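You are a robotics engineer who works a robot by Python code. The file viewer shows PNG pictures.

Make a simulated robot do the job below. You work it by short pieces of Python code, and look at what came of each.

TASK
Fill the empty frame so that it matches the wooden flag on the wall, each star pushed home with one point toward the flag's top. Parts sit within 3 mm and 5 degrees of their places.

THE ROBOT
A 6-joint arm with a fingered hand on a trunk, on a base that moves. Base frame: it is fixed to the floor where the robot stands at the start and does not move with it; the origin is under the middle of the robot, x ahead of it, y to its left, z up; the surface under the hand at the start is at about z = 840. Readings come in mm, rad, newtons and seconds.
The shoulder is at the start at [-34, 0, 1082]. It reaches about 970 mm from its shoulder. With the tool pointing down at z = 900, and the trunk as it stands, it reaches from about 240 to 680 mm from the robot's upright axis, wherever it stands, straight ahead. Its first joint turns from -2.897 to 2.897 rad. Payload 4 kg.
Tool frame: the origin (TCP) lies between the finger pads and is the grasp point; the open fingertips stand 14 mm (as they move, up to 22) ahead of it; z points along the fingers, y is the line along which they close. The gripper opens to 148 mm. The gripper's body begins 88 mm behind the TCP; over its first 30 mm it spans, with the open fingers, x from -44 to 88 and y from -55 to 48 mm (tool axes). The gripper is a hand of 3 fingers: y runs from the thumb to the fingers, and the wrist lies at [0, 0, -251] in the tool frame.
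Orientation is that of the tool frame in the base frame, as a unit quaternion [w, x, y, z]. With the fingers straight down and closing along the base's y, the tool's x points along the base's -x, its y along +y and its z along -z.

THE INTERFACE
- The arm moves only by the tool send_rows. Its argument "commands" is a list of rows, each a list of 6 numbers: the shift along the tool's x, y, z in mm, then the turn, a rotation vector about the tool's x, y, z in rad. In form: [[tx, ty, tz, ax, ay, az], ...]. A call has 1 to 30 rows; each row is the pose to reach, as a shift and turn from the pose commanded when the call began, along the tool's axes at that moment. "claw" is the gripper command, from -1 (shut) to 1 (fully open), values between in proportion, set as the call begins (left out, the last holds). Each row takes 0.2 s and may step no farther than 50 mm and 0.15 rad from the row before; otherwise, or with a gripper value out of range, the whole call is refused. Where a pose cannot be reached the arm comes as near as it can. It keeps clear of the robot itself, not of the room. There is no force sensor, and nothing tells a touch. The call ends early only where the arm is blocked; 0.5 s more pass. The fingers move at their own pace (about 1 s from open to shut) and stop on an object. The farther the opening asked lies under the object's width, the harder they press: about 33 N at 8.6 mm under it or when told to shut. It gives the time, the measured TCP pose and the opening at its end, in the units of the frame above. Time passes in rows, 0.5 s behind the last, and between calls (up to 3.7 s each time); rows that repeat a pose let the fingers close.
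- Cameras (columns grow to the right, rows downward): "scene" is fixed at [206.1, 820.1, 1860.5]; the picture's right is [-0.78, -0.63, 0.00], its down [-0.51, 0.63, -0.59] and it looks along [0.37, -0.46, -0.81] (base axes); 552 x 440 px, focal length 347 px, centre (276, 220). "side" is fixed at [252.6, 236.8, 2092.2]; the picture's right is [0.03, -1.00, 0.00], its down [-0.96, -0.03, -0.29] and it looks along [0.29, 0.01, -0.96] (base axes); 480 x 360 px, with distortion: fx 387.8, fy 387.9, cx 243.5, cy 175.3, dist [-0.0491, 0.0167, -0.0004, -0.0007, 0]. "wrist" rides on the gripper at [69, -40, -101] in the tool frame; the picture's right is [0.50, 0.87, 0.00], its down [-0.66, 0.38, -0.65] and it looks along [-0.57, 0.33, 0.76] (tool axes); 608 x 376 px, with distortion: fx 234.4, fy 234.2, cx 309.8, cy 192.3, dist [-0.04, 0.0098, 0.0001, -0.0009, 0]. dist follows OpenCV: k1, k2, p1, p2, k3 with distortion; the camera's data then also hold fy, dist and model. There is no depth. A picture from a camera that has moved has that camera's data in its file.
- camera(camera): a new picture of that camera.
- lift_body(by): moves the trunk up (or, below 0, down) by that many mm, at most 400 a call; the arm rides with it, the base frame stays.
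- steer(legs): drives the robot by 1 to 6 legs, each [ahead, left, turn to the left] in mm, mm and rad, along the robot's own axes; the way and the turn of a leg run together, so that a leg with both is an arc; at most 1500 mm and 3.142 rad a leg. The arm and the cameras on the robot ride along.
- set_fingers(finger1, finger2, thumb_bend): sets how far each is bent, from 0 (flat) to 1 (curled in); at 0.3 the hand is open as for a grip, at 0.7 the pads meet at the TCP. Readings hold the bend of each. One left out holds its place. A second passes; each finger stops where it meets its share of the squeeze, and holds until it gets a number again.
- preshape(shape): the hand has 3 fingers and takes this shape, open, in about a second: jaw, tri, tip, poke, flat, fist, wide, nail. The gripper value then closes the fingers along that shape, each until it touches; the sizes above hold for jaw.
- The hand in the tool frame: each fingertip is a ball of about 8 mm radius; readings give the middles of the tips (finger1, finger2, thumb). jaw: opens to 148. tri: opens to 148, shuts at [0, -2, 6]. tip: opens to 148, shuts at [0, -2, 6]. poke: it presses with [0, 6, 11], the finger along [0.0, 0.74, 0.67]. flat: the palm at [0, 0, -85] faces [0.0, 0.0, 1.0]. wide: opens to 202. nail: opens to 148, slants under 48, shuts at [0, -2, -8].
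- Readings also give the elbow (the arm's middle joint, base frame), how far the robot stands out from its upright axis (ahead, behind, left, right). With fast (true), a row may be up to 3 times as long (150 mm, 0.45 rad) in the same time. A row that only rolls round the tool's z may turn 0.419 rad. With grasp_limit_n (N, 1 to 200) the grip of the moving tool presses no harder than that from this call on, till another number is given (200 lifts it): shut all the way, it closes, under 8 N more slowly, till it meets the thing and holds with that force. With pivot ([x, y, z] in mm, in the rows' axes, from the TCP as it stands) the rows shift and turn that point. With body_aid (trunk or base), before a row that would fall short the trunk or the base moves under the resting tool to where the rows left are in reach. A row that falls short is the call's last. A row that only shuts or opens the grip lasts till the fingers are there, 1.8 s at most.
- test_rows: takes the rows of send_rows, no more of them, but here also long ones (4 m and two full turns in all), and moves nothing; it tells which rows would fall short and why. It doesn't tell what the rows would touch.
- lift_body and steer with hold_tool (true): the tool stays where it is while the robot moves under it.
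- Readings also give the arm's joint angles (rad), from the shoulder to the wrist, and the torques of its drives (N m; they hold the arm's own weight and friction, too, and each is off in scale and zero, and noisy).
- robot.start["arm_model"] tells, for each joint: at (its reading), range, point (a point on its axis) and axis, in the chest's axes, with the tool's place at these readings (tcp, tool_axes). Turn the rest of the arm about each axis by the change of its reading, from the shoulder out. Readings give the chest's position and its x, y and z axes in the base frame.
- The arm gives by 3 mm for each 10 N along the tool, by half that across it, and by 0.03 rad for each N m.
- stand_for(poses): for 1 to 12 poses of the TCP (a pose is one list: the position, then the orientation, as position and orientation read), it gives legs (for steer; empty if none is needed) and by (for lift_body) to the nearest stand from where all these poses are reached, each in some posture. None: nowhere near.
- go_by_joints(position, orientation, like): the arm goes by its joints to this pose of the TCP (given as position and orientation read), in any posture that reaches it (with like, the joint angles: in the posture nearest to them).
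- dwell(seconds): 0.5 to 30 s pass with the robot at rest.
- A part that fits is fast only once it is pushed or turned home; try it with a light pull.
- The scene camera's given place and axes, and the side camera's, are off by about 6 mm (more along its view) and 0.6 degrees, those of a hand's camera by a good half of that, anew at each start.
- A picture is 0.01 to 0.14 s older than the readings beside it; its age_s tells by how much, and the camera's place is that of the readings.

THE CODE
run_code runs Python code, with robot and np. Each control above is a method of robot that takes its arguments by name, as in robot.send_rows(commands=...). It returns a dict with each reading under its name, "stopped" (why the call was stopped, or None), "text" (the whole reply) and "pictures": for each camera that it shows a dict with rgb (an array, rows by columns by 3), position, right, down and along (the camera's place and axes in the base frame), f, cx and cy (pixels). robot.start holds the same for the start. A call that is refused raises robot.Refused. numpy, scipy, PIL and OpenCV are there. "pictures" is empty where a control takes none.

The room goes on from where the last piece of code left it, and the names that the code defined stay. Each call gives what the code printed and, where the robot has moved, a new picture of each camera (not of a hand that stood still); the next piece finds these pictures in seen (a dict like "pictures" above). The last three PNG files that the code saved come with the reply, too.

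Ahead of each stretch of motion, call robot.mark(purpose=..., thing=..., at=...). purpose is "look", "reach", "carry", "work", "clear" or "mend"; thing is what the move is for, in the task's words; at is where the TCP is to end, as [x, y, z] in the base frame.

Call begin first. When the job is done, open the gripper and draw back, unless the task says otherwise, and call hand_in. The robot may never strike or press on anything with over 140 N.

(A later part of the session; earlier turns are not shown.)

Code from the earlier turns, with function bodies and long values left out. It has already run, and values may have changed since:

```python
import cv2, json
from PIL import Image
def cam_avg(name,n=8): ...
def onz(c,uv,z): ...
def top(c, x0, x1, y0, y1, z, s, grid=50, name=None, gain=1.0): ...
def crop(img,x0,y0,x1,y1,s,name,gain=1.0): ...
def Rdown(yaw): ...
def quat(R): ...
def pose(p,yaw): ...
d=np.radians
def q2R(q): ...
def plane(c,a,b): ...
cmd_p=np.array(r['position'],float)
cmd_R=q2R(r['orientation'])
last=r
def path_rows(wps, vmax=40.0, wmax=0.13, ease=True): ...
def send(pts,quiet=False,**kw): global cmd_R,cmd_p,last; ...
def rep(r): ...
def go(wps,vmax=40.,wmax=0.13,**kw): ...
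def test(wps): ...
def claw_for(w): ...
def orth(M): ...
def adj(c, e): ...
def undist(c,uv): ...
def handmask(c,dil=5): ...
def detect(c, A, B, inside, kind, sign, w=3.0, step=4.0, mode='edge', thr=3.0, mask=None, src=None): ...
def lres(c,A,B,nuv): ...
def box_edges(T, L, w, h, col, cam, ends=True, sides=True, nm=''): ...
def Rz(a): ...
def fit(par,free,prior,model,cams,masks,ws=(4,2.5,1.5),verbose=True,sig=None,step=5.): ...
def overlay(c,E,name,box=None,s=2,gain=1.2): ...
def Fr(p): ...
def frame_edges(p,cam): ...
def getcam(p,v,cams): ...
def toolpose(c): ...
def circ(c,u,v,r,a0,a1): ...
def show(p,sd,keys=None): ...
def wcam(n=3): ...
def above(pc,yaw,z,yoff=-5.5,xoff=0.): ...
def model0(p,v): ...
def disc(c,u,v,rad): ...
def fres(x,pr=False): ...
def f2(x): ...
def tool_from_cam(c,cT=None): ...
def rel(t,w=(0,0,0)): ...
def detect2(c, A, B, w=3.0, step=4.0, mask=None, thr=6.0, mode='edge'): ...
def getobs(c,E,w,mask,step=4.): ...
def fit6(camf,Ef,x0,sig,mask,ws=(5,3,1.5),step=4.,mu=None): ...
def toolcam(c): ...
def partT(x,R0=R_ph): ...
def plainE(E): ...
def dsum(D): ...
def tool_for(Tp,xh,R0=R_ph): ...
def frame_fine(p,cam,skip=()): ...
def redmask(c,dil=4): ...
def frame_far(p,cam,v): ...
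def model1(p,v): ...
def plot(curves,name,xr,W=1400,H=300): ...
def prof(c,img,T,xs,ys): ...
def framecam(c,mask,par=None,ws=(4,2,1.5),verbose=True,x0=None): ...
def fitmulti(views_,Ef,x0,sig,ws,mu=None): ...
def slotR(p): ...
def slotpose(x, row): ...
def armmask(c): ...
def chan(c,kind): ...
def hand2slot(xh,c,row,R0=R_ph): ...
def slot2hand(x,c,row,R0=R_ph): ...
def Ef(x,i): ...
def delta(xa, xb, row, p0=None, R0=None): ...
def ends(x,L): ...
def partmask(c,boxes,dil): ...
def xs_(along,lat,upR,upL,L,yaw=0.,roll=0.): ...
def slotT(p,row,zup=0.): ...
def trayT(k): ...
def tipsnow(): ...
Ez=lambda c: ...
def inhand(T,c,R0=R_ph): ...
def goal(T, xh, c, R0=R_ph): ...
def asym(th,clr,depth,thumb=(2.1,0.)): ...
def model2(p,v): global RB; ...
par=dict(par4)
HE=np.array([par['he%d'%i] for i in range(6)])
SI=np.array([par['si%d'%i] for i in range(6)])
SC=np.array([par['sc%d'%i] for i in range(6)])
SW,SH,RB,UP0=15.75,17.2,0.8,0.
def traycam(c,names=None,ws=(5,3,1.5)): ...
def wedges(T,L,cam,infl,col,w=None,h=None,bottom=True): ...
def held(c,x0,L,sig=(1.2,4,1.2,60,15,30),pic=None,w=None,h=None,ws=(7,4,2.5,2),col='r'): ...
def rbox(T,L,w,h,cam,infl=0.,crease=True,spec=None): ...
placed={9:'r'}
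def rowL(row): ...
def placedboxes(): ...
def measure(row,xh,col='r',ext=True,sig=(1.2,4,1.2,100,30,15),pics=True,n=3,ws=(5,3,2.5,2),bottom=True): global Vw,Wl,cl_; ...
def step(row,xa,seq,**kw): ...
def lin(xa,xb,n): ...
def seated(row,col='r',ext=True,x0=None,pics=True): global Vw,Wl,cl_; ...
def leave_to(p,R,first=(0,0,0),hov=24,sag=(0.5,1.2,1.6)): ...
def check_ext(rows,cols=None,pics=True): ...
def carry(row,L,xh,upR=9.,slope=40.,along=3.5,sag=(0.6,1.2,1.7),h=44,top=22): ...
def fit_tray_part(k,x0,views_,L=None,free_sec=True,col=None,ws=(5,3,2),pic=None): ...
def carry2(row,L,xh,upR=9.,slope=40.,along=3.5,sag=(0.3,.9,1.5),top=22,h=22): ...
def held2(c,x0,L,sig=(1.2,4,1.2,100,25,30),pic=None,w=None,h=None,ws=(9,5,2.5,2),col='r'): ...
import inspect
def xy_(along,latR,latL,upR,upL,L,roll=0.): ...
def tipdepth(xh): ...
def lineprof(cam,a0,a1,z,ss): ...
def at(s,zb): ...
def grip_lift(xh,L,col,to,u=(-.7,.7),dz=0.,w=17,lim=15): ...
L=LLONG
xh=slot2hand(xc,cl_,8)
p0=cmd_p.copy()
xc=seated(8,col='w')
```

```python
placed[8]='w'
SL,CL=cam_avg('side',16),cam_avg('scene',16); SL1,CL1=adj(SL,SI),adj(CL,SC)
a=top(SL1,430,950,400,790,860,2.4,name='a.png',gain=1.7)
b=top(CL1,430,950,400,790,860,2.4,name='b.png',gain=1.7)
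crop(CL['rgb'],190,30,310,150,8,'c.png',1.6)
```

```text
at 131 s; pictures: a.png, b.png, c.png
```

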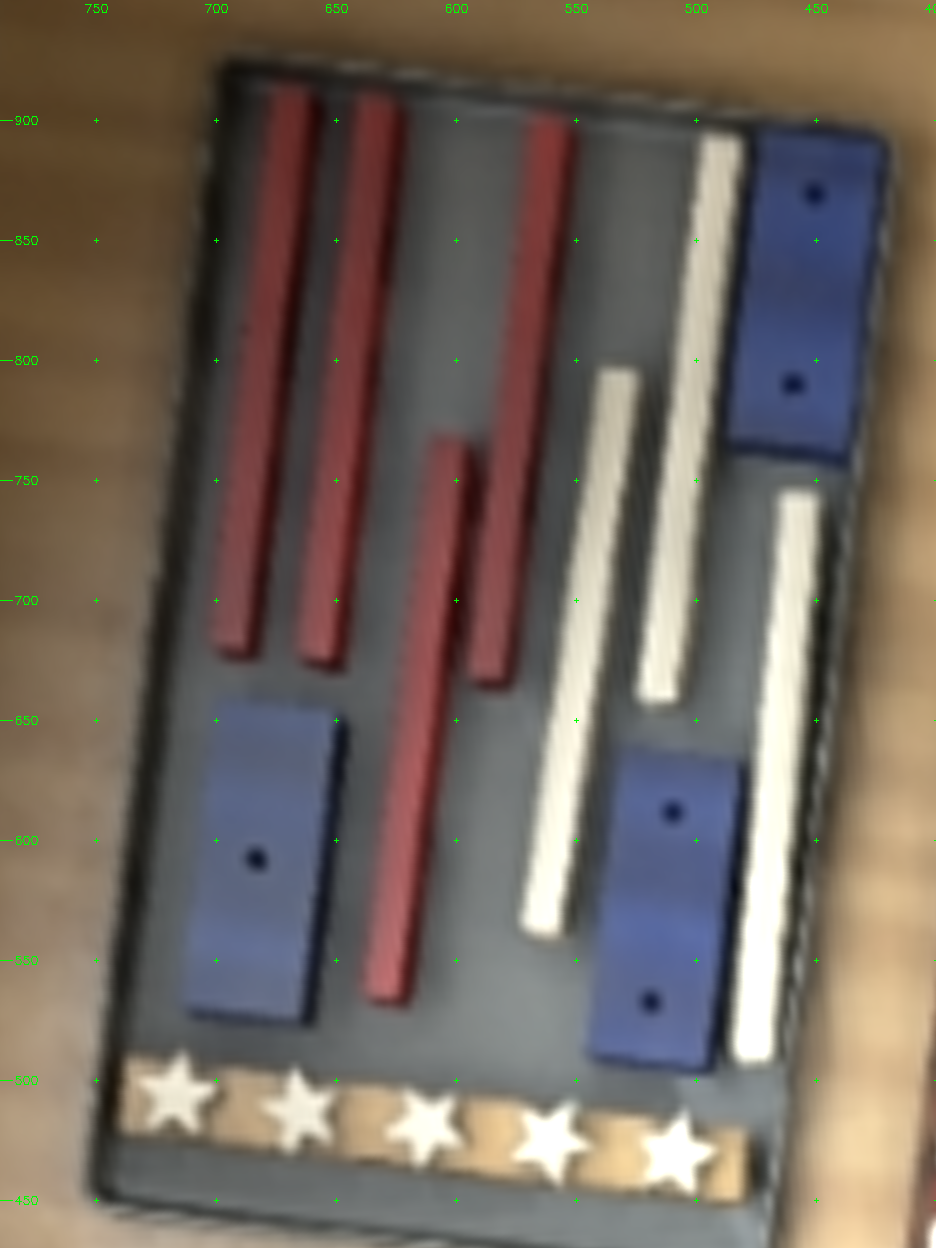

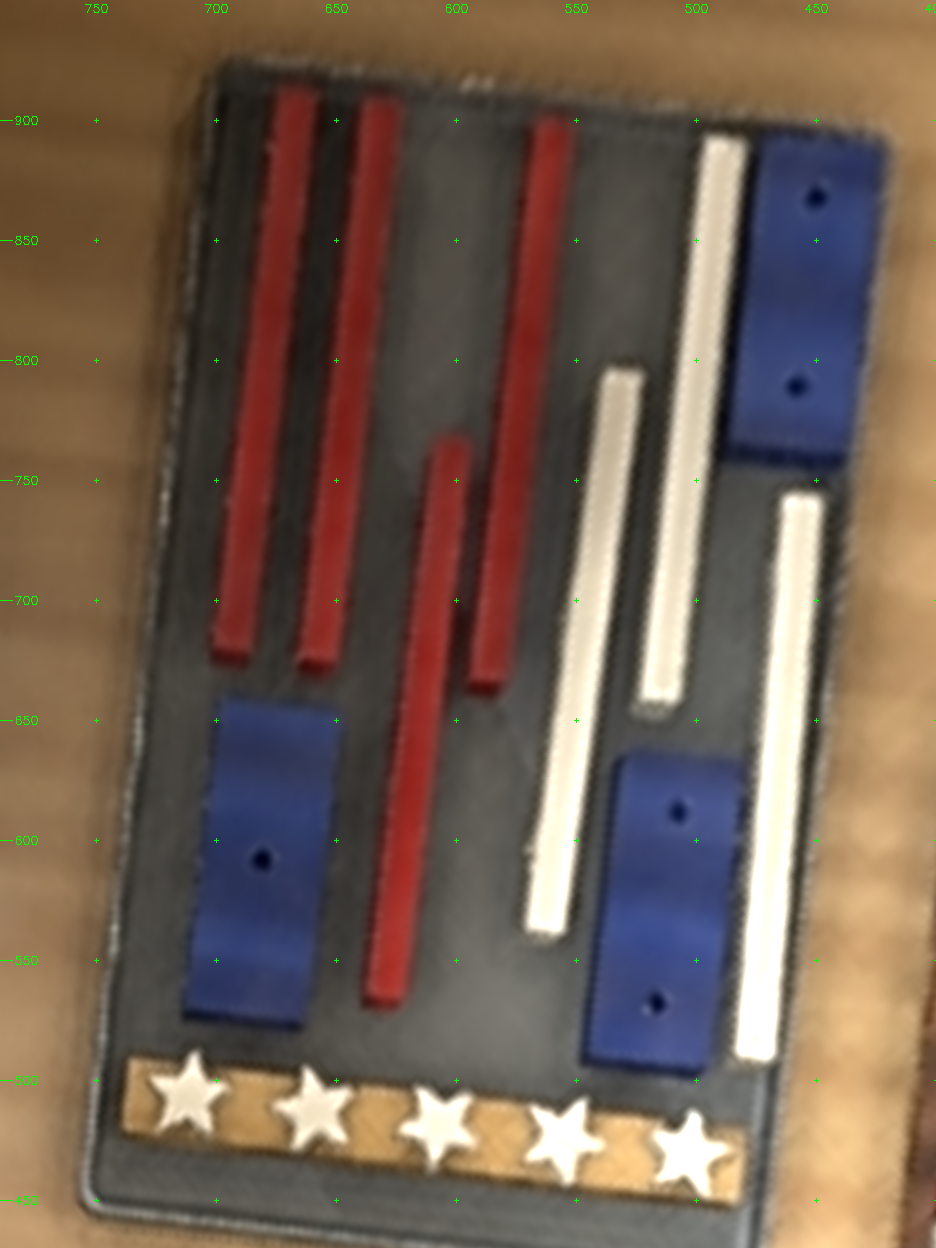

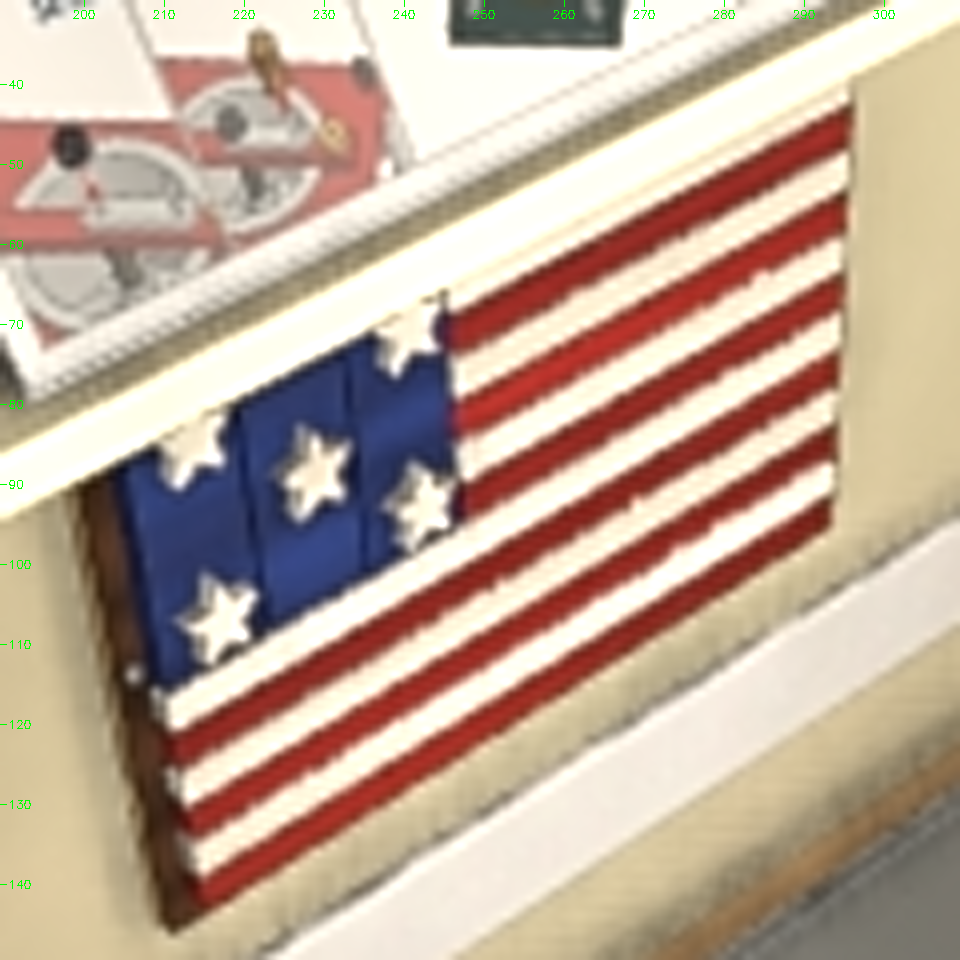

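```python
LSHORT=237.2; BW,BL=51.,130.
P={'Ra':[797,681,-100],'Rb':[794,645,-100],'Rc':[651,616,-110],'Rd':[786,574,-105],'Wa':[679,547,-135],'Wb':[777,503,-110],'Wc':[627,466,-80],'B1':[591,681,-100],'B2':[570,512,-100],'B3':[828,453,-105]}
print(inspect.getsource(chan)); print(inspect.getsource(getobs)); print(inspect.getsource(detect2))
print(last['stands out'],last['robot x, y, heading'],last['chest position'],last['joint angles'])
```

```text
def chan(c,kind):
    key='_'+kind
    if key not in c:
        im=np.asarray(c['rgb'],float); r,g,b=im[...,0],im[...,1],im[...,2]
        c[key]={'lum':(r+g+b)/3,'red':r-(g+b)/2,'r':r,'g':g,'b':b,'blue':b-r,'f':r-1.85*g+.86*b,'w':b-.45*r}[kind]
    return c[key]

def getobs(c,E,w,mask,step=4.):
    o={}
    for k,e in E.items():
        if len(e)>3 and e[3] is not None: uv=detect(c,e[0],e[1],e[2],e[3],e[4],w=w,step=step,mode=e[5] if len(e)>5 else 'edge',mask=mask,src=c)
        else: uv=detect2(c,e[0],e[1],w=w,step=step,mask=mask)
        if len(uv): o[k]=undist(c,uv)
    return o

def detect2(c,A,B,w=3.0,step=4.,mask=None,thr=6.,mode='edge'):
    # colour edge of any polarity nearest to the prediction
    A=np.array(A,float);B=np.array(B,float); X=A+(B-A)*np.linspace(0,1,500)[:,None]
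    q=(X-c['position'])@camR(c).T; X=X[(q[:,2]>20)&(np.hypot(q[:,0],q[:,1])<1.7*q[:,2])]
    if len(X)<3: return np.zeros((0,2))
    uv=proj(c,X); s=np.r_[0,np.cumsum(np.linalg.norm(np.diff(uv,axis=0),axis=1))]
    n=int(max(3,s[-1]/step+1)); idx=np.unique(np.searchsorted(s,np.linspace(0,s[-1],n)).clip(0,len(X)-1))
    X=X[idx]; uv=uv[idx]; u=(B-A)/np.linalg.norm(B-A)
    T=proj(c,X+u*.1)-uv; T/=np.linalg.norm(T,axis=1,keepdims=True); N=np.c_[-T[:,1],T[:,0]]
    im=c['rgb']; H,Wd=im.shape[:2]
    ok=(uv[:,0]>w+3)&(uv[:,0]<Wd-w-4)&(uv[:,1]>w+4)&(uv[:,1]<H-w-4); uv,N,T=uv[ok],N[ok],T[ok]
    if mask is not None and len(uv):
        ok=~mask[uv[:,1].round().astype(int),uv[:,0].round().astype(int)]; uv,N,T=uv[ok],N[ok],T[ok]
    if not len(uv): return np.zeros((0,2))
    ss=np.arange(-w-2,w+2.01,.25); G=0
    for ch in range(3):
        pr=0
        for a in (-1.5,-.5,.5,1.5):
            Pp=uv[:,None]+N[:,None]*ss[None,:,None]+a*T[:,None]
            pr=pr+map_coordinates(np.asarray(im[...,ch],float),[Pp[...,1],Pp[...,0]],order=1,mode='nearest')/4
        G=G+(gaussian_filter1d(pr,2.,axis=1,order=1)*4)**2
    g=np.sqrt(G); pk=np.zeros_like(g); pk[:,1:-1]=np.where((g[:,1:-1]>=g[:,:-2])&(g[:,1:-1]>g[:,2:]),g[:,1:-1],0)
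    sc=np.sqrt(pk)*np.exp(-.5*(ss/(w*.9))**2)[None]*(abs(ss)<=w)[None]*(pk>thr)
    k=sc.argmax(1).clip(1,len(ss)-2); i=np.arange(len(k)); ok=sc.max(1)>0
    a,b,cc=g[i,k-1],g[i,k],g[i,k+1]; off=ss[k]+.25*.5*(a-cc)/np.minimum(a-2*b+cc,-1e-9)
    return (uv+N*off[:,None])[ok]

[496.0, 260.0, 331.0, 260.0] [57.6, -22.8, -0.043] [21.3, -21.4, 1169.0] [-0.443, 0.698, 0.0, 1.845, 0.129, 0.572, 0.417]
at 131 s; pictures: none, as the robot has not moved
```

```python
def dims(k): return (LSHORT,SW,SH) if k[0] in 'RW' else (BL,BW,BH)
BH=SH
def PT(k,x=None):
    x=P[k] if x is None else x
    return np.array([x[0],x[1],par['zt']+(BH-SH if k[0]=='B' else 0)]),Rz(x[2]/1000+np.pi)   # part x axis toward the robot
SPEC={'R':'f','W':'lum','B':'blue'}
def extE(k,T,L,w,h,c,infl):
    E=rbox(T,L,w,h,c['position'],infl=infl,crease=False,spec=(SPEC[k[0]],1))
    return {a:b for a,b in E.items() if not(a[1]=='b' and k[0]=='W')}
Vx=[(CL1,None,.6,2,.2),(SL1,None,.6,2,.2)]
Ec={};Es={}
for k in P:
    L0,w0,h0=dims(k)
    Ef=lambda x,i:extE(k,PT(k,x),L0+x[3],w0,h0,Vx[i][0],x[4])
    x,sd,DD=fitmulti(Vx,Ef,np.r_[P[k],0,-.5],[5,5,40,4,.7],(6,4,3))
    print(k,x.round(1),[dsum(D) for D in DD]); P[k]=list(x[:3])
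    Ec.update({k+a:e[:2] for a,e in Ef(x,0).items()}); Es.update({k+a:e[:2] for a,e in Ef(x,1).items()})
overlay(CL1,Ec,'a.png',box=(120,210,300,390),s=6,gain=1.5)
poses=[pose(np.array([P['Ra'][0],P['Ra'][1]+6,862]),Rdown(-5)),pose(np.array([P['B3'][0]-12,P['B3'][1]+25,862]),Rdown(-5)),pose(np.array([610,95,868]),Rdown(-97)),pose(np.array([470,508,870]),Rdown(-5))]
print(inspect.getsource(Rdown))
print(robot.stand_for(poses=poses)['text'])
```

```text
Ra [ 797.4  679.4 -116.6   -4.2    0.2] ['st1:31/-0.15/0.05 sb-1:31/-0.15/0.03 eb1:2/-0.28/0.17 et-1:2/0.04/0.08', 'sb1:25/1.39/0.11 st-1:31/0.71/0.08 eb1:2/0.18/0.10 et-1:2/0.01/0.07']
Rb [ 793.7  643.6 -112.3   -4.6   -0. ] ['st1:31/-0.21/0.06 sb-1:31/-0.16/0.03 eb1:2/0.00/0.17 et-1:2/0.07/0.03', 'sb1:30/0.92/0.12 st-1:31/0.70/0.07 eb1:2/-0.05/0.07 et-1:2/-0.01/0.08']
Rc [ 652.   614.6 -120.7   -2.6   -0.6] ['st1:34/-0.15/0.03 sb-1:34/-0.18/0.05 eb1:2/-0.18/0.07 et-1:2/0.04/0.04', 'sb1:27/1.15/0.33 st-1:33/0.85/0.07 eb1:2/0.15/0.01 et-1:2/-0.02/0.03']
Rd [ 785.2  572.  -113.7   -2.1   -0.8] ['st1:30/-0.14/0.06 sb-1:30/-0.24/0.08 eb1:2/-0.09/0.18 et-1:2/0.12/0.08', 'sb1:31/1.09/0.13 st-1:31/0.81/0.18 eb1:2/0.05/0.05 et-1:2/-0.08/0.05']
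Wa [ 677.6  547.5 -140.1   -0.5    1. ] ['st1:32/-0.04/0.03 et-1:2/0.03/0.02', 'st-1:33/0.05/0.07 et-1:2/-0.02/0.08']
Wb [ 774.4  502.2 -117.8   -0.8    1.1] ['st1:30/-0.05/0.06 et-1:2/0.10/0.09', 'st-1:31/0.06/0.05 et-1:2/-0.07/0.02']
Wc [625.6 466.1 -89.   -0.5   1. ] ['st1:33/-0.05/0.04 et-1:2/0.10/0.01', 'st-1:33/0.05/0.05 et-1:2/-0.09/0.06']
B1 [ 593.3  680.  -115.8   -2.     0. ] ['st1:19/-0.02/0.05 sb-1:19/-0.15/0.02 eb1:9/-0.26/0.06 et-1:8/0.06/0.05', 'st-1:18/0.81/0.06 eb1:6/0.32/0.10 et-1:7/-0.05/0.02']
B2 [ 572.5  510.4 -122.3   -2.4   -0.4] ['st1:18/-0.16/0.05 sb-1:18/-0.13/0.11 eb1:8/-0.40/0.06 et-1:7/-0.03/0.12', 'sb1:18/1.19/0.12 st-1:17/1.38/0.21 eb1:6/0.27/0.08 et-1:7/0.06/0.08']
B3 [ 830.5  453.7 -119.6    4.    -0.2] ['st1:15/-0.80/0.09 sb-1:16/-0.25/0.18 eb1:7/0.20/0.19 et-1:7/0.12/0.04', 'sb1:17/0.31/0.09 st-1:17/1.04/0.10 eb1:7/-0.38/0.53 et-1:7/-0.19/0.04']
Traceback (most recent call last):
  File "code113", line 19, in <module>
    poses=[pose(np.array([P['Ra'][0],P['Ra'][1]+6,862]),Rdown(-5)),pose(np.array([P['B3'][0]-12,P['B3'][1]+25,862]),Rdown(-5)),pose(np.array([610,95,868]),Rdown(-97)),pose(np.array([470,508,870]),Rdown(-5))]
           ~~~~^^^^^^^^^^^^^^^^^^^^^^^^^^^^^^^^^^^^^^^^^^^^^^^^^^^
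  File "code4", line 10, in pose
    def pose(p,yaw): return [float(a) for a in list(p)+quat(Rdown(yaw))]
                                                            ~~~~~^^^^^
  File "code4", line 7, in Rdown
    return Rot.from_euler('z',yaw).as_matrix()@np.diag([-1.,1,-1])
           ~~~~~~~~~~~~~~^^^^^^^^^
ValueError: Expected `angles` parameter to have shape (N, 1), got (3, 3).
at 131 s; pictures: a.png
```

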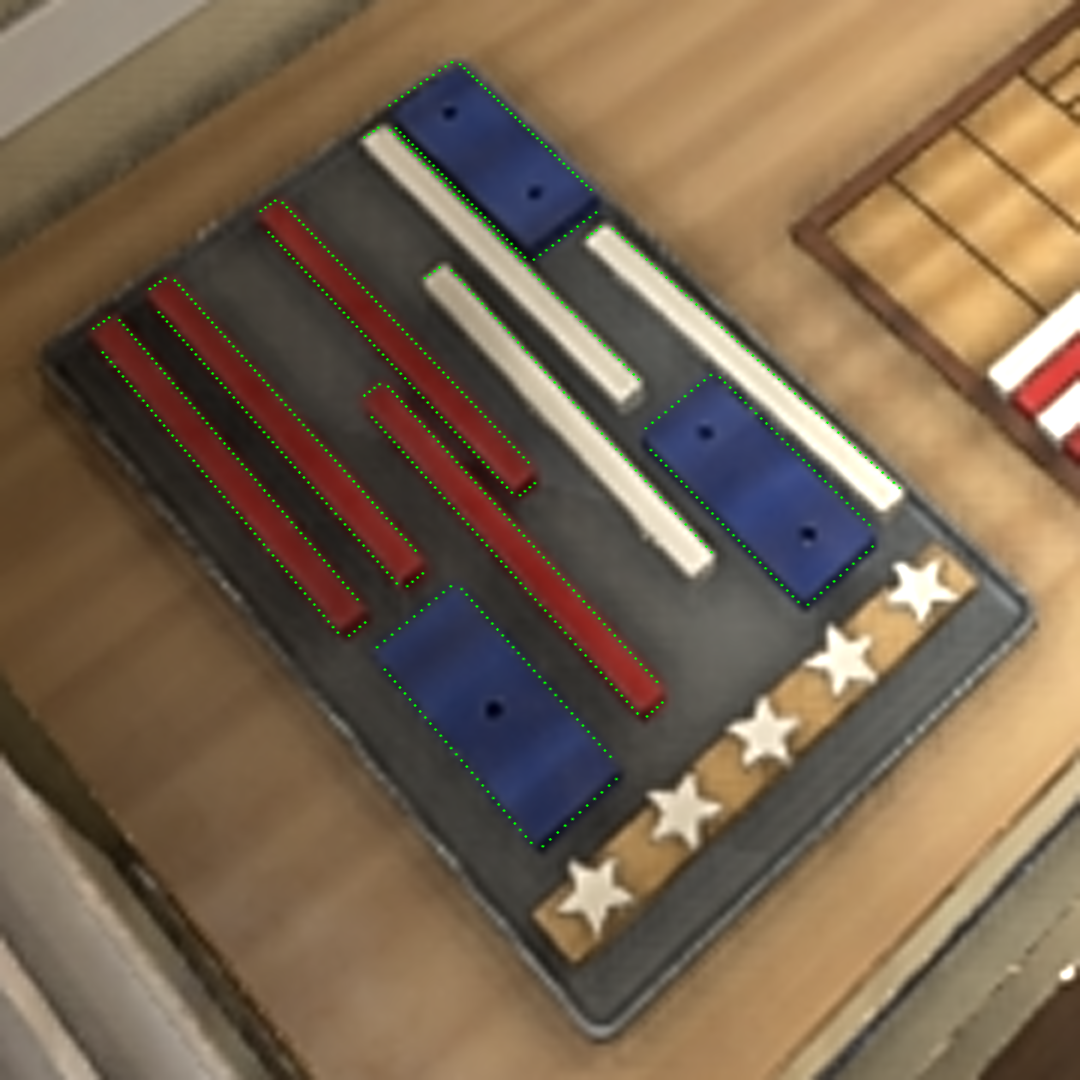

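```python
def Q(p,y): return pose(np.array(p,float),d(y))
poses=[Q([P['Ra'][0],P['Ra'][1]+6,862],-6.5),Q([P['B3'][0]-12,P['B3'][1]+25,862],-6.5),Q([610,95,868],-97),Q([470,508,870],-6)]
s=robot.stand_for(poses=poses); print(s['text'])
s=robot.stand_for(poses=poses[:1]+poses[2:]); print(s['text'])
crop(SL['rgb'],0,0,240,360,4,'a.png',1.6)
crop(CL['rgb'],0,200,400,440,3,'b.png',1.8)
```

```text
legs: None
by: None
legs: None
by: None
at 131 s; pictures: scene, wrist, side, a.png, b.png
```

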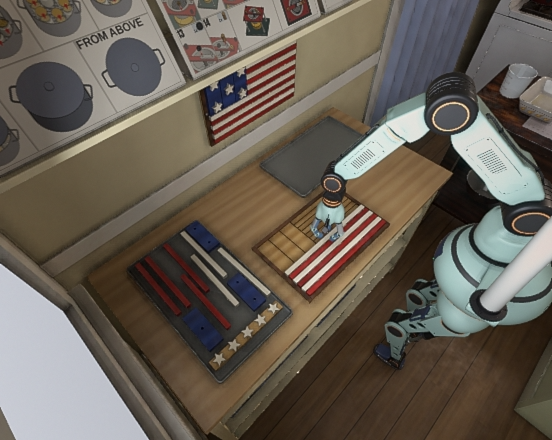

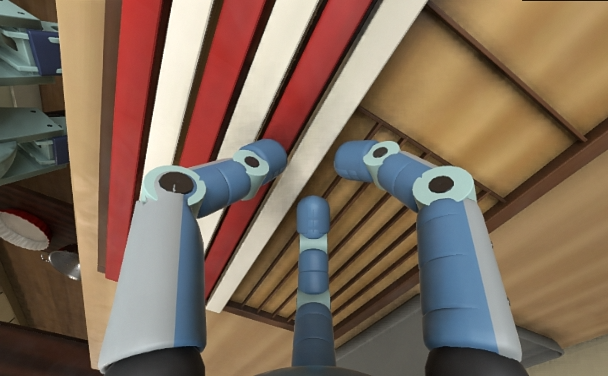

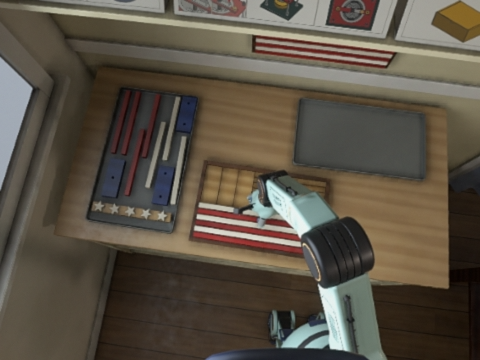

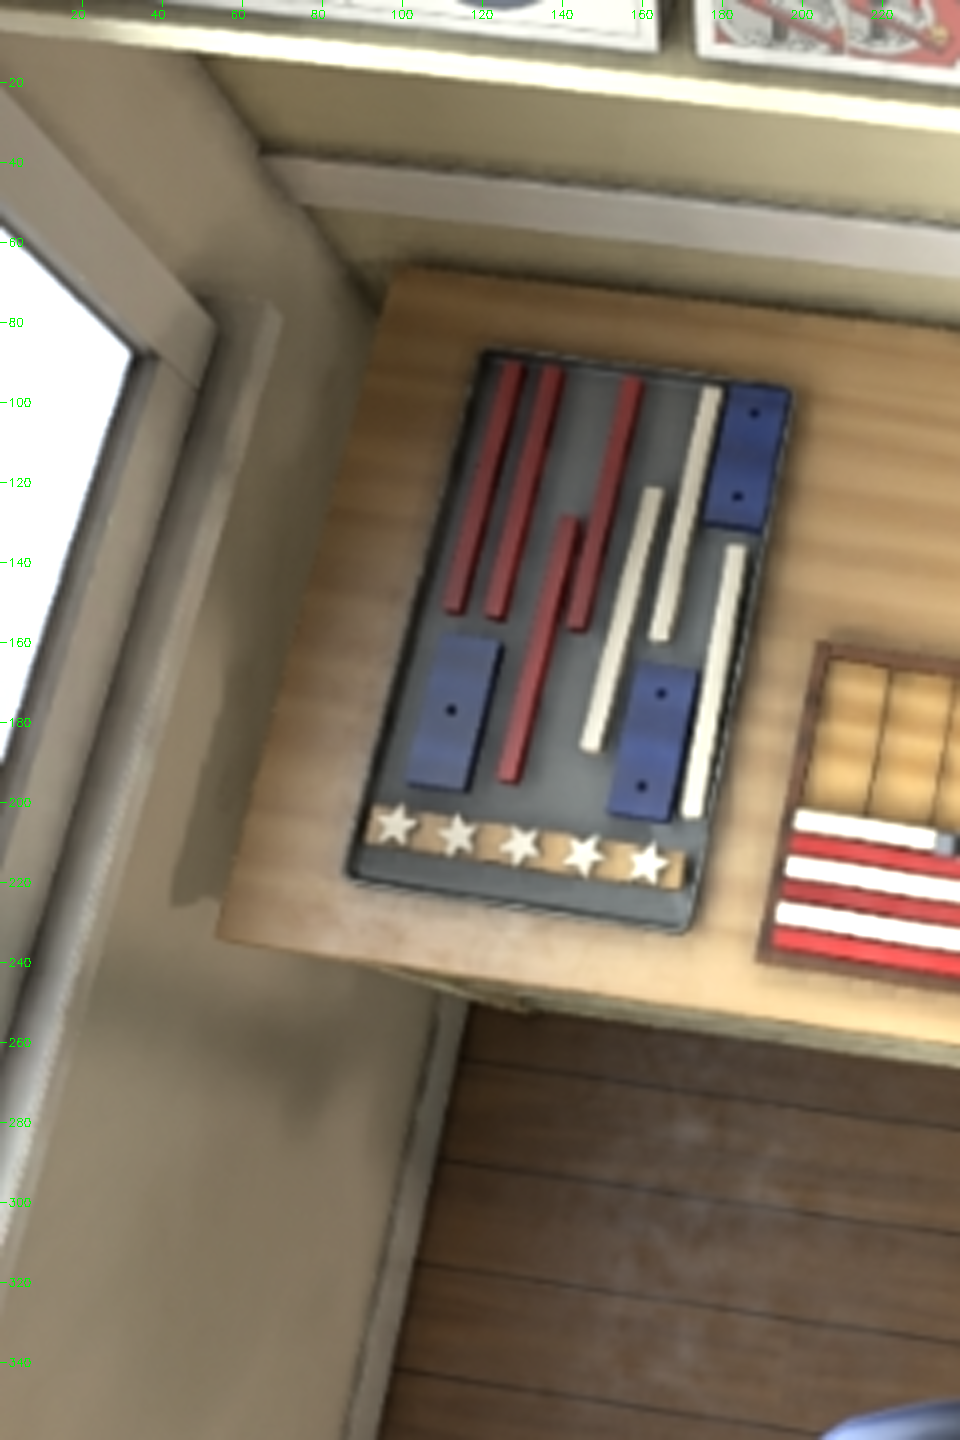

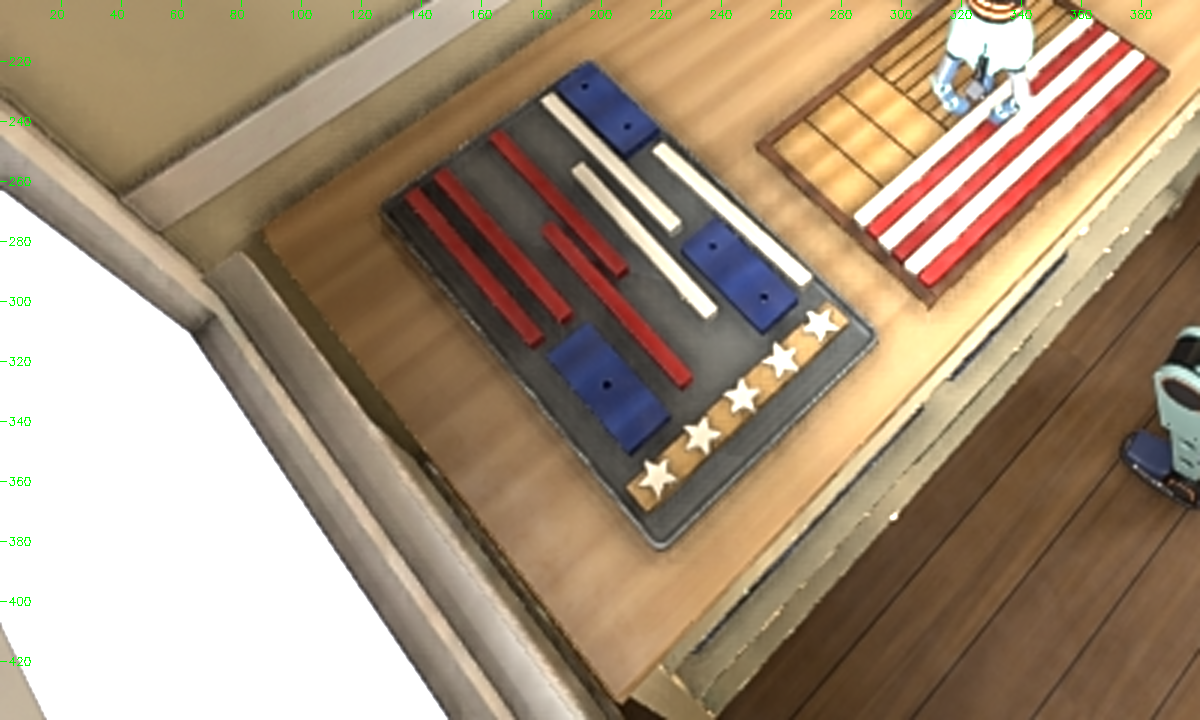

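```python
def stand(ps):
    s=robot.stand_for(poses=ps)
    if s['legs'] is None: return None
    x,y,h=last['robot x, y, heading']
    for a,l,t in s['legs']:
        A=np.array([[np.sin(t),-(1-np.cos(t))],[1-np.cos(t),np.sin(t)]])/t if abs(t)>1e-6 else np.eye(2)
        v=Rz(h)[:2,:2]@A@[a,l]; x+=v[0]; y+=v[1]; h+=t
    return (round(x),round(y),round(h,2)),s['by'],s['legs']
for nm,p in (('Ra',[797,686]),('Ra-20',[777,688]),('Ra-40',[757,690]),('Rb',[794,650]),('Rd',[785,578]),('Wb',[776,520]),('B3',[820,478]),('B3-30',[790,478]),('Rc',[652,620])):
    print(nm,stand([Q(p+[862],-6.5)]))
print(stand([Q([652,620,862],-6.5),Q([610,95,868],-97)]))
print(onz(SL1,(117,250),0),onz(SL1,(95,358),0))
print(robot.start['arm_model'])
```

```text
Ra None
Ra-20 None
Ra-40 None
Rb None
Rd None
Wb None
B3 None
B3-30 None
Rc ((83, 577, -0.04), 0.0, [[0.0, 600.0, 0.0]])
((74, 352, -0.04), 0.0, [[0.0, 375.0, 0.0]])
[[423.94368847 920.63608531   0.        ]] [[-114.70072657  971.18718273    0.        ]]
{'at': [0.31503, -0.00925, 0.0, 1.79804, 0.05463, 1.19625, -1.90189], 'range': [[-2.86234, 2.86234], [-1.46608, 2.05949], [0.0, 0.0], [0.03491, 2.56563], [-2.86234, 2.86234], [-2.00713, 2.00713], [-3.00197, 3.00197]], 'point': [[30.0, 0.0, -167.5], [30.0, 0.0, 0.0], [29.0, 0.3, 112.3], [62.9, -10.7, 374.7], [173.3, -46.7, 387.9], [391.5, -117.8, 337.1], [403.0, -117.8, 268.1]], 'axis': [[0.0, 0.0, -1.0], [0.3099, 0.9508, 0.0], [0.0, 0.0, 0.0], [0.3099, 0.9508, 0.0], [0.9283, -0.3026, -0.2163], [0.3207, 0.9457, 0.0534], [0.1643, 0.0, -0.9864]], 'slides': [False, False, False, False, False, False, False], 'tcp': [432.7, -117.8, 89.8], 'tool_axes': [[-0.9864, 0.0, -0.1643], [0.0, 1.0, 0.0], [0.1643, 0.0, -0.9864]]}
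at 131 s; pictures: scene, wrist, side
```

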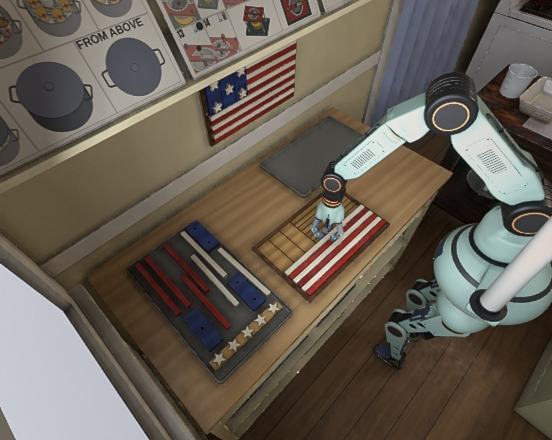

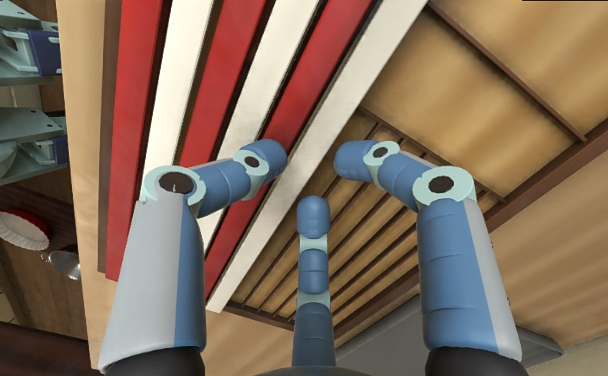

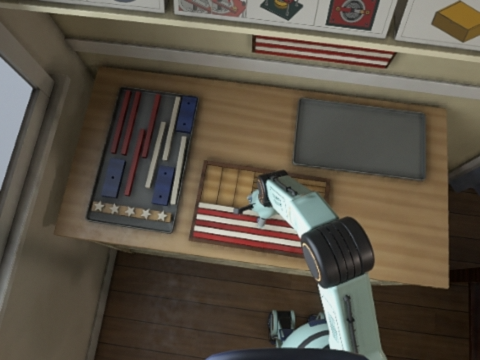

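```python
Tc=PT('Rc'); pg,Rg=tool_for(Tc,[0,-6,2.3,0,0,0]); print(pg,np.degrees(np.arctan2(-Rg[0,1],Rg[1,1])))
bx,by,bh=last['robot x, y, heading']; tgt=np.array([121.,555.]); db=np.r_[tgt-[bx,by],0]
robot.mark(purpose='reach',thing='short red stripe',at=[float(v) for v in pg])
p0=cmd_p.copy(); ph=pg-db+[0,0,60]
wps=[(p0+[0,0,14],cmd_R,14),(p0+[8,-12,32],cmd_R,25),(ph,Rg,20)]
test(wps); r=go(wps,wmax=.14)
def legs_to(pts):
    x,y,h=last['robot x, y, heading']; out=[]
    for q in pts:
        v=Rz(h)[:2,:2].T@(np.array(q)-[x,y]); out.append([float(v[0]),float(v[1]),0.]); x,y=q
    return out
lg=legs_to([(101,520),tuple(tgt)]); print(lg)
r=robot.steer(legs=lg); last=r; print(r['text'])
cmd_p=np.array(r['position'],float)+[0.4,.4,1.6]; cmd_R=q2R(r['orientation'])
```

```text
[652.69277432 620.53046689 862.44762442] -6.91728254474678
every row is in reach
t 134.5 pos [590.1, 43.1, 921.4] err [ 0.8  0.4 -1. ] rot err(mrad, base) [-1.8  4.1  0.6] w 32.0 jaw [0.62, 0.61, 0.61] [[21.4, 11.5, 6.0], [-20.8, 11.5, 6.1], [0.2, -23.8, 5.9]] q [-0.164, 0.703, 0.0, 1.651, -0.017, 0.721, -1.316] trunk [-315.0, 2.0]
[[20.026674950278533, 544.1638836696495, 0.0], [18.476976596783004, 35.82738248661118, 0.0]]
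time: 142.4
position: [650.8, 602.7, 921.3]
orientation: [-0.003, 0.064, 0.998, -0.001]
gripper_width: 32.0
shape: jaw
bend: [0.62, 0.61, 0.61]
fingertips: [[21.4, 11.5, 6.0], [-20.8, 11.5, 6.1], [0.2, -23.8, 5.9]]
joint angles: [-0.166, 0.703, 0.0, 1.653, -0.021, 0.721, -1.311]
joint torques: [0.36, -19.41, 0.71, -5.69, -0.01, -0.1, 0.21]
elbow: [399.0, 569.5, 1411.9]
trunk travel left (down, up): [-315.0, 2.0]
robot x, y, heading: [122.3, 540.3, -0.048]
stands out: [591.0, 260.0, 331.0, 260.0]
chest position: [80.6, 541.9, 1168.9]
chest axes: [[0.9961, -0.0506, -0.072], [0.0507, 0.9987, 0.0], [0.0719, -0.0036, 0.9974]]
stopped in leg 2: the robot was blocked (the scanner: something stands in the base's way); the commanded pose is now the measured one
at 142 s; pictures: scene, wrist, side
```

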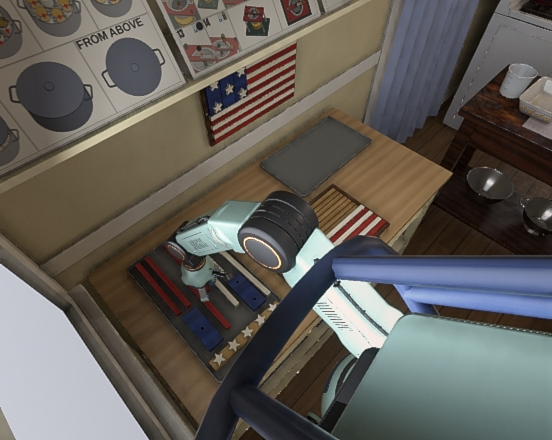

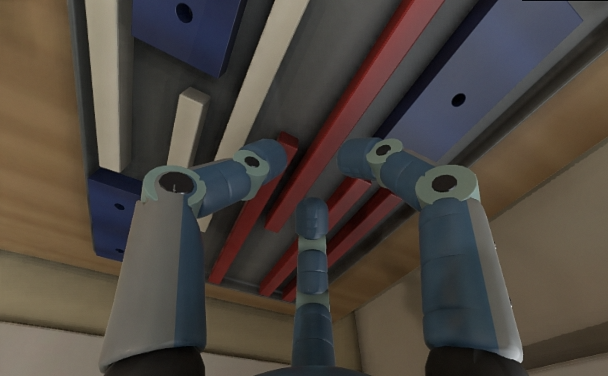

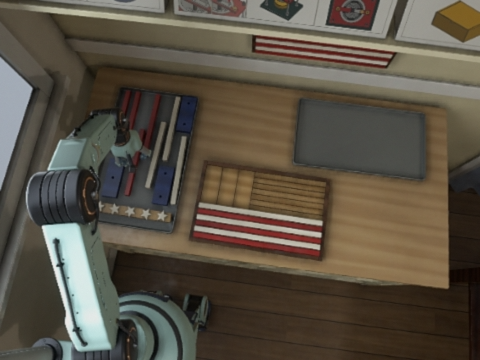

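```python
WL0=wcam(8); c=adj(WL0,HE); hm=handmask(WL0,2)
im=np.clip(WL0['rgb']*2.2,0,255).astype(np.uint8).copy(); im2=im.copy(); im2[hm]=im2[hm]//2+np.array([0,100,0],np.uint8)
Image.fromarray(cv2.resize(im2,None,fx=1.5,fy=1.5)).save('b.png')
E={}
for k in P: E.update({k+a:e[:2] for a,e in rbox(PT(k),*dims(k),c['position']).items()})
overlay(c,E,'a.png',s=2,gain=2.2,box=(60,0,608,330))
top(c,500,940,400,760,860.15,2.6,name='c.png',gain=2.3);
```

```text
at 142 s; pictures: b.png, a.png, c.png
```

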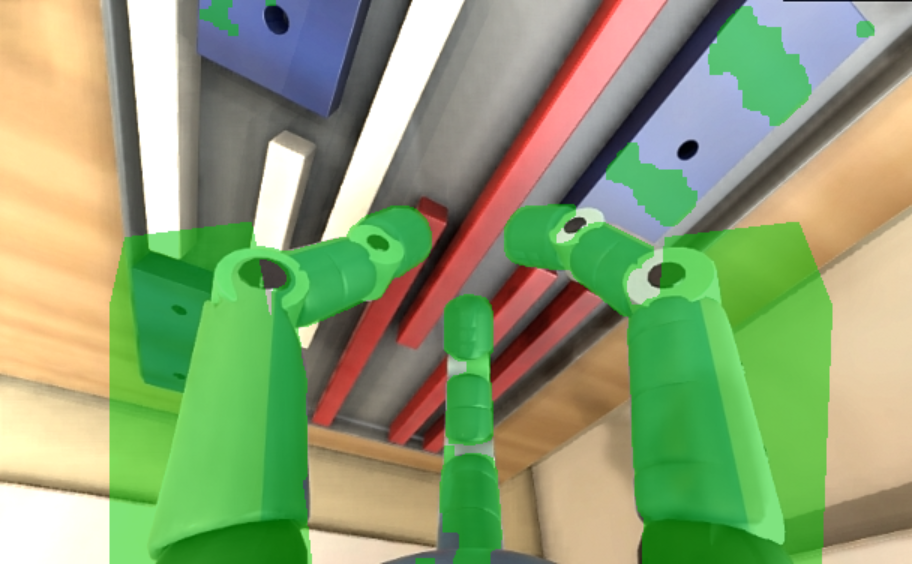

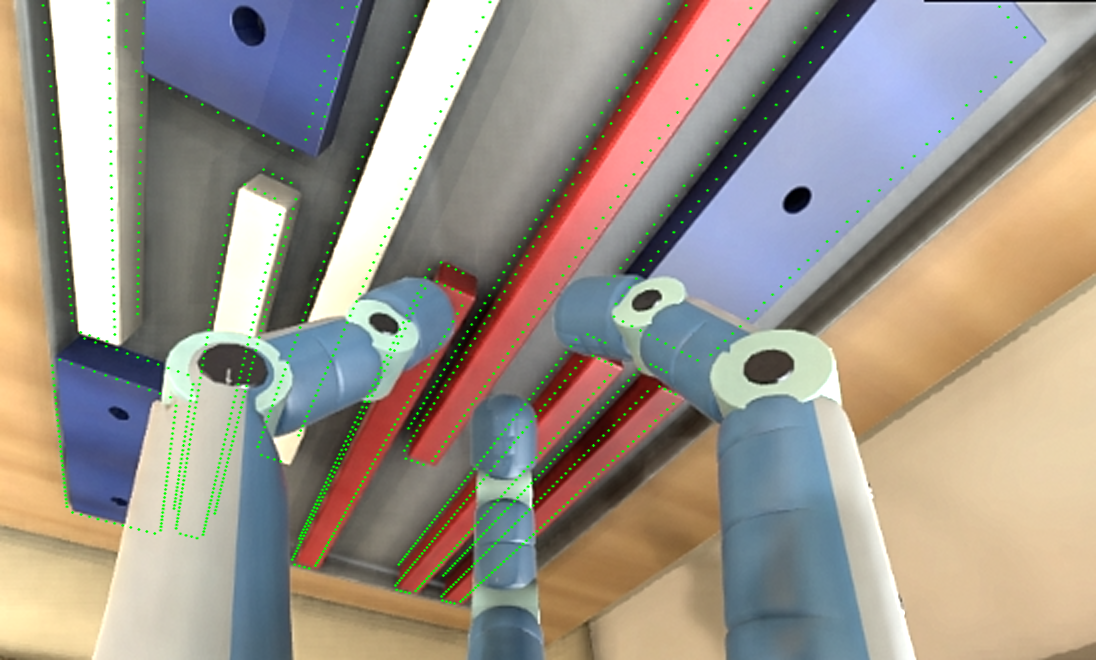

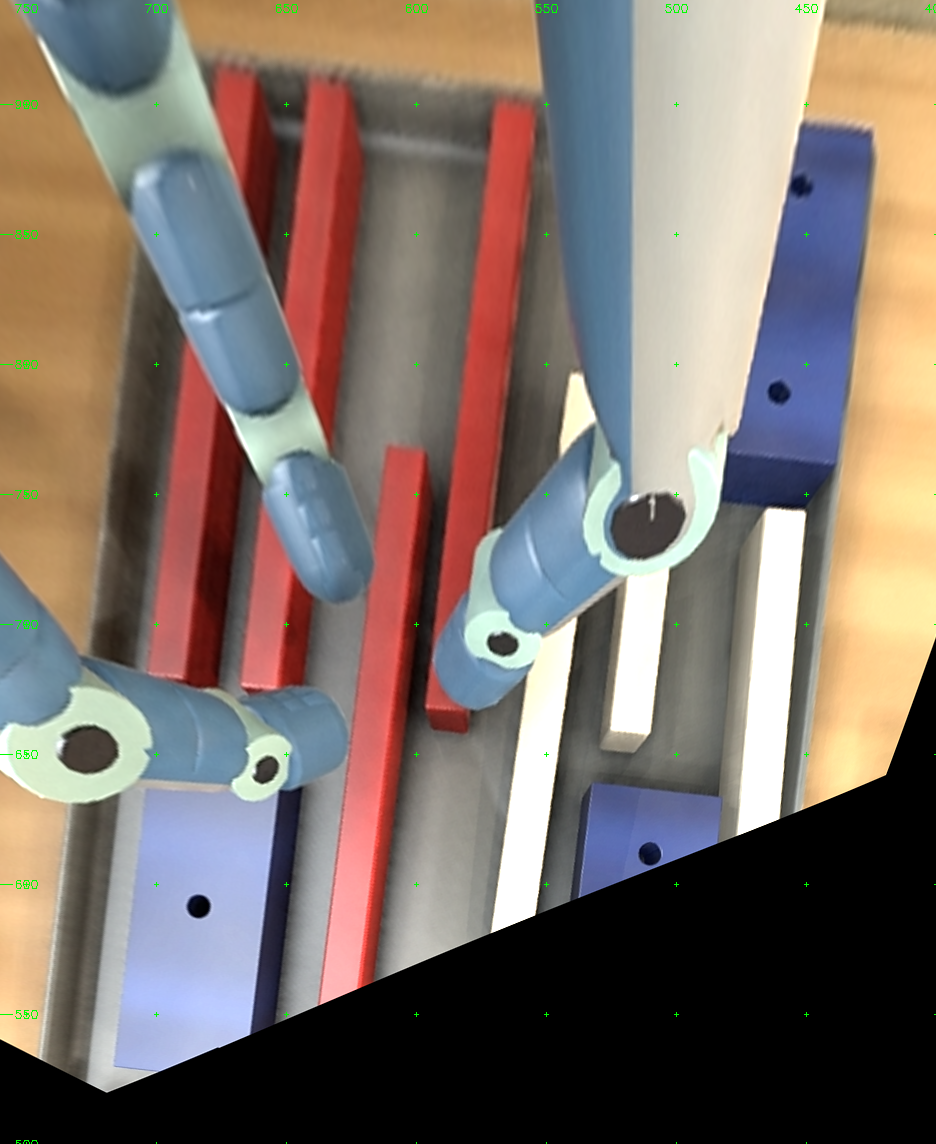

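```python
HS={'f1':[(.615,[(355,158,20),(383,151,18),(411,176,25),(446,187,33),(455,215,38),(471,350,53)]),(.71,[(335,178,20),(361,165,16),(390,190,23),(418,192,28),(424,220,30),(443,350,43)])],
    'f2':[(.615,[(312,214,17),(312,245,16),(312,270,17),(313,300,18),(314,330,21),(314,370,24)]),(.71,[(318,208,18),(317,235,17),(317,265,17),(317,293,19),(316,325,21),(316,370,24)])],
    'th':[(.61,[(268,157,19),(251,163,17),(216,187,26),(175,187,32),(172,215,36),(153,350,53)]),(.64,[(277,162,19),(262,167,17),(226,192,25),(187,186,30),(182,215,31),(159,350,50)])]}
def handmask_geo(dil=3,bend=None):
    b=bend or last['bend']; m=np.zeros((376,608),np.uint8)
    for nm,bb in zip(('f1','f2','th'),b):
        S_=HS[nm]; bs=np.array([s[0] for s in S_]); A=np.array([s[1] for s in S_],float)
        i=int(np.clip(np.searchsorted(bs,bb)-1,0,len(bs)-2)); t=(bb-bs[i])/(bs[i+1]-bs[i]); Q_=A[i]+(A[i+1]-A[i])*t
        for a,b_ in zip(Q_[:-1],Q_[1:]):
            for s in np.linspace(0,1,25):
                q=a+(b_-a)*s; cv2.circle(m,(int(q[0]),int(q[1])),int(q[2]+dil),1,-1)
    m[360:,240:390]=1; m[:3]=1
    return m>0
handmask_col=handmask
def handmask(c,dil=5):
    return handmask_geo(dil+2) if c['rgb'].shape[1]==608 else handmask_col(c,dil)
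def occl(c,k,names):
    # picture area covered by other parts that are nearer the camera is left to the robust fit
    return None
def wE(k,T,cam,L,w,h,infl=0.):
    E=rbox(T,L,w,h,cam,infl=infl)
    out={}
    for a,e in E.items():
        if k[0]=='R' and a[1]!='c': e=e[:3]+('f',1)
        out[a]=e
    return out
hm=handmask(WL0,1); V_=[(c,hm,1,4,.3)]; E={}
for k in P:
    L0,w0,h0=dims(k); blk=k[0]=='B'
    Ef=lambda x,i:wE(k,PT(k,x),c['position'],L0+x[3],w0+x[4],h0)
    x0=np.array(P[k])+[-1,3,0]
    x,sd,DD=fitmulti(V_,Ef,np.r_[x0,0,0],[2,2,10,1.5,2 if blk else .3],(4,3,2),mu=np.r_[x0,0,0])
    print(k,x.round(1),sd.round(1),dsum(DD[0])); P[k]=list(x[:3]); E.update({k+a:e[:2] for a,e in Ef(x,0).items()})
c2=dict(c); c2['rgb']=c['rgb']*np.where(hm,.5,1)[...,None]
overlay(c2,E,'a.png',s=2,gain=2.2,box=(60,0,608,330))
```

```text
Ra [ 795.7  682.9 -116.3   -0.2   -0.3] [0.9 0.2 2.1 1.4 0.2] sb1:21/-0.07/0.14 sc1:23/0.41/0.20 st-1:23/-0.05/0.03 et-1:2/0.03/0.04
Rb [ 792.4  646.8 -116.3   -1.4   -0.1] [0.4 0.1 1.3 0.7 0.2] sb1:20/-0.12/0.05 sc1:22/0.61/0.11 st-1:22/-0.02/0.06 ec1:2/-0.13/0.07 et-1:2/0.11/0.04
Rc [ 650.5  618.2 -121.    -0.1   -0.1] [0.8 0.1 1.1 1.4 0.1] sb1:60/-0.06/0.09 sc1:65/0.48/0.81 st-1:57/-0.01/0.09 et-1:3/0.02/0.02
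Rd [ 784.   575.7 -115.2   -1.4   -0.5] [0.3 0.1 1.4 0.6 0.2] sb1:21/0.18/0.43 sc1:19/0.16/0.42 st-1:37/-0.11/0.07 eb1:3/-0.02/0.01 ec1:3/-0.22/0.12 et-1:2/0.11/0.06
Wa [ 676.5  549.6 -139.8   -0.     0. ] [2.  0.3 1.4 1.5 0.1] st1:40/-0.01/0.06 st-1:39/-0.00/0.07
Wb [ 776.   504.  -114.9   -0.8   -0. ] [0.7 0.3 3.1 1.4 0.1] st1:14/-0.00/0.08 sb-1:14/-0.00/0.13 sc-1:12/-0.03/0.08 eb1:4/0.00/0.07 ec1:5/-0.11/0.04
Wc [626.  467.7 -86.    0.4  -0.2] [0.7 0.1 1.5 1.4 0.1] st1:39/0.03/0.11 sb-1:38/-0.09/0.29 sc-1:41/0.02/0.43 et-1:4/-0.02/0.05
B1 [ 591.7  683.5 -116.6    0.2    0.9] [0.7 0.1 2.2 1.4 0.1] sb1:39/-0.14/0.06 sc1:40/1.19/0.15 st-1:40/0.01/0.08 et1:4/0.00/0.03
B2 [ 571.8  514.7 -116.     0.    -0.1] [0.7 0.2 4.  1.4 0.1] st1:5/0.01/0.16 sb-1:16/0.03/0.04 sc-1:17/-0.09/0.06 et-1:22/-0.03/0.09
B3 [ 828.3  454.7 -114.5    0.5    1.1] [0.3 0.9 3.6 0.6 1.8] st1:19/0.06/0.52 eb1:10/0.22/0.19 ec1:13/-0.81/0.06 et-1:6/-0.02/0.10
at 142 s; pictures: a.png
```

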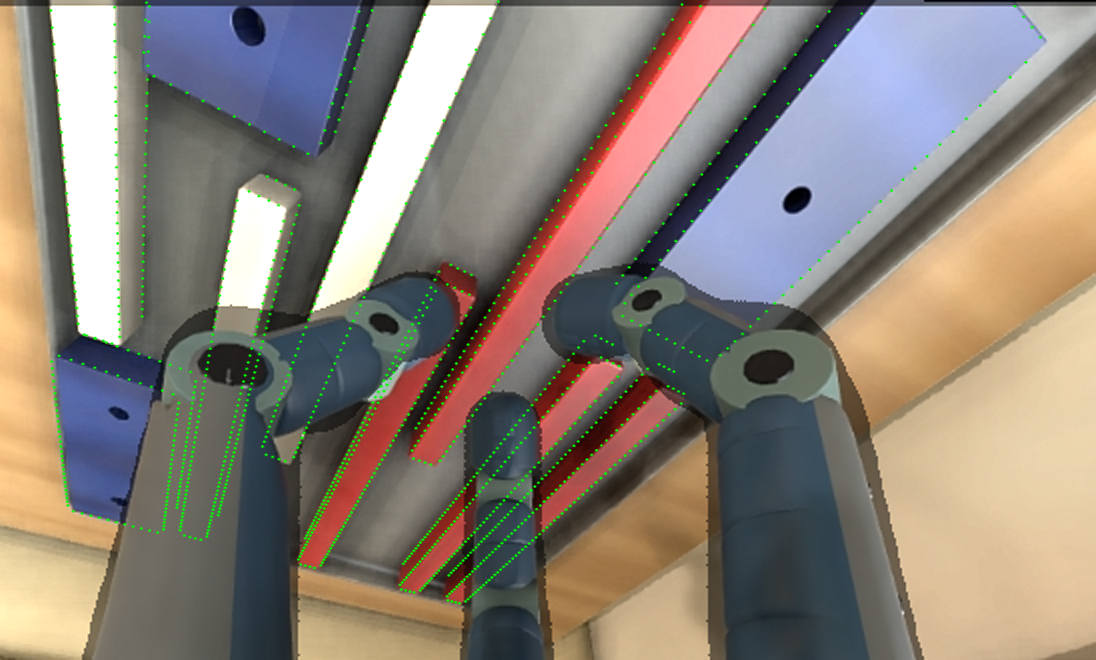

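```python
LSHORT=236.8
def trayfit(k,c,Wl,x0=None,ws=(5,3,2),sig=(2,4,30),pic=None):
    V_=[(c,handmask(Wl,1),1,4,.3)]; L0,w0,h0=dims(k); x0=np.array(P[k] if x0 is None else x0,float)
    Ef=lambda x,i:{a:e for a,e in wE(k,PT(k,x),c['position'],L0,w0,h0).items() if a[:2]!='ec' and not(k[0]!='W' and a[1]=='c')}
    x,sd,DD=fitmulti(V_,Ef,x0,list(sig),ws); print(k,x.round(1),sd.round(1),dsum(DD[0]))
    if pic: overlay(c,{a:e[:2] for a,e in Ef(x,0).items()},pic,gain=2)
    return x
T=PT('Rc'); p,R=goal(T,[0,-6,2.2,0,0,0],c)
r=go([(p+[0,-2,26],R,20),(p+[0,0,11],R,15),(p+[0,0,3],R,8),(p,R,4)])
Wl=wcam(4); c=adj(Wl,HE); x=trayfit('Rc',c,Wl,pic='a.png'); xh=inhand(PT('Rc',x),c); print(xh.round(1))
xh2,ok=held2(Wl,xh,LSHORT,col='r',sig=(1,4,1.5,10,5,30),ws=(4,2.5,2))
```

```text
t 143.8 pos [650.5, 625.6, 862.3] err [-0.4 -0.7 -1.5] rot err(mrad, base) [ 2.2  2.7 -1. ] w 32.0 jaw [0.62, 0.61, 0.61] [[21.4, 11.5, 6.0], [-20.8, 11.5, 6.1], [0.2, -23.8, 5.9]] q [-0.206, 0.822, 0.0, 1.634, -0.021, 0.618, -1.279] trunk [-315.0, 2.0]
Rc [ 655.   620.1 -121.2] [0.4 0.1 1. ] sb1:66/-0.38/0.22 st-1:72/0.26/0.07 et-1:3/-0.12/0.03
[-4.3 -6.3  3.5  2.5 -1.8  1.2]
in hand [-4.6 -6.1  4.5 11.3 -9.7  0.4 -0. ] sb1:66/-0.08/0.23 sc1:78/0.30/0.17 st-1:73/-0.07/0.28 et-1:3/-0.05/0.06
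at 144 s; pictures: scene, wrist, side, a.png
```

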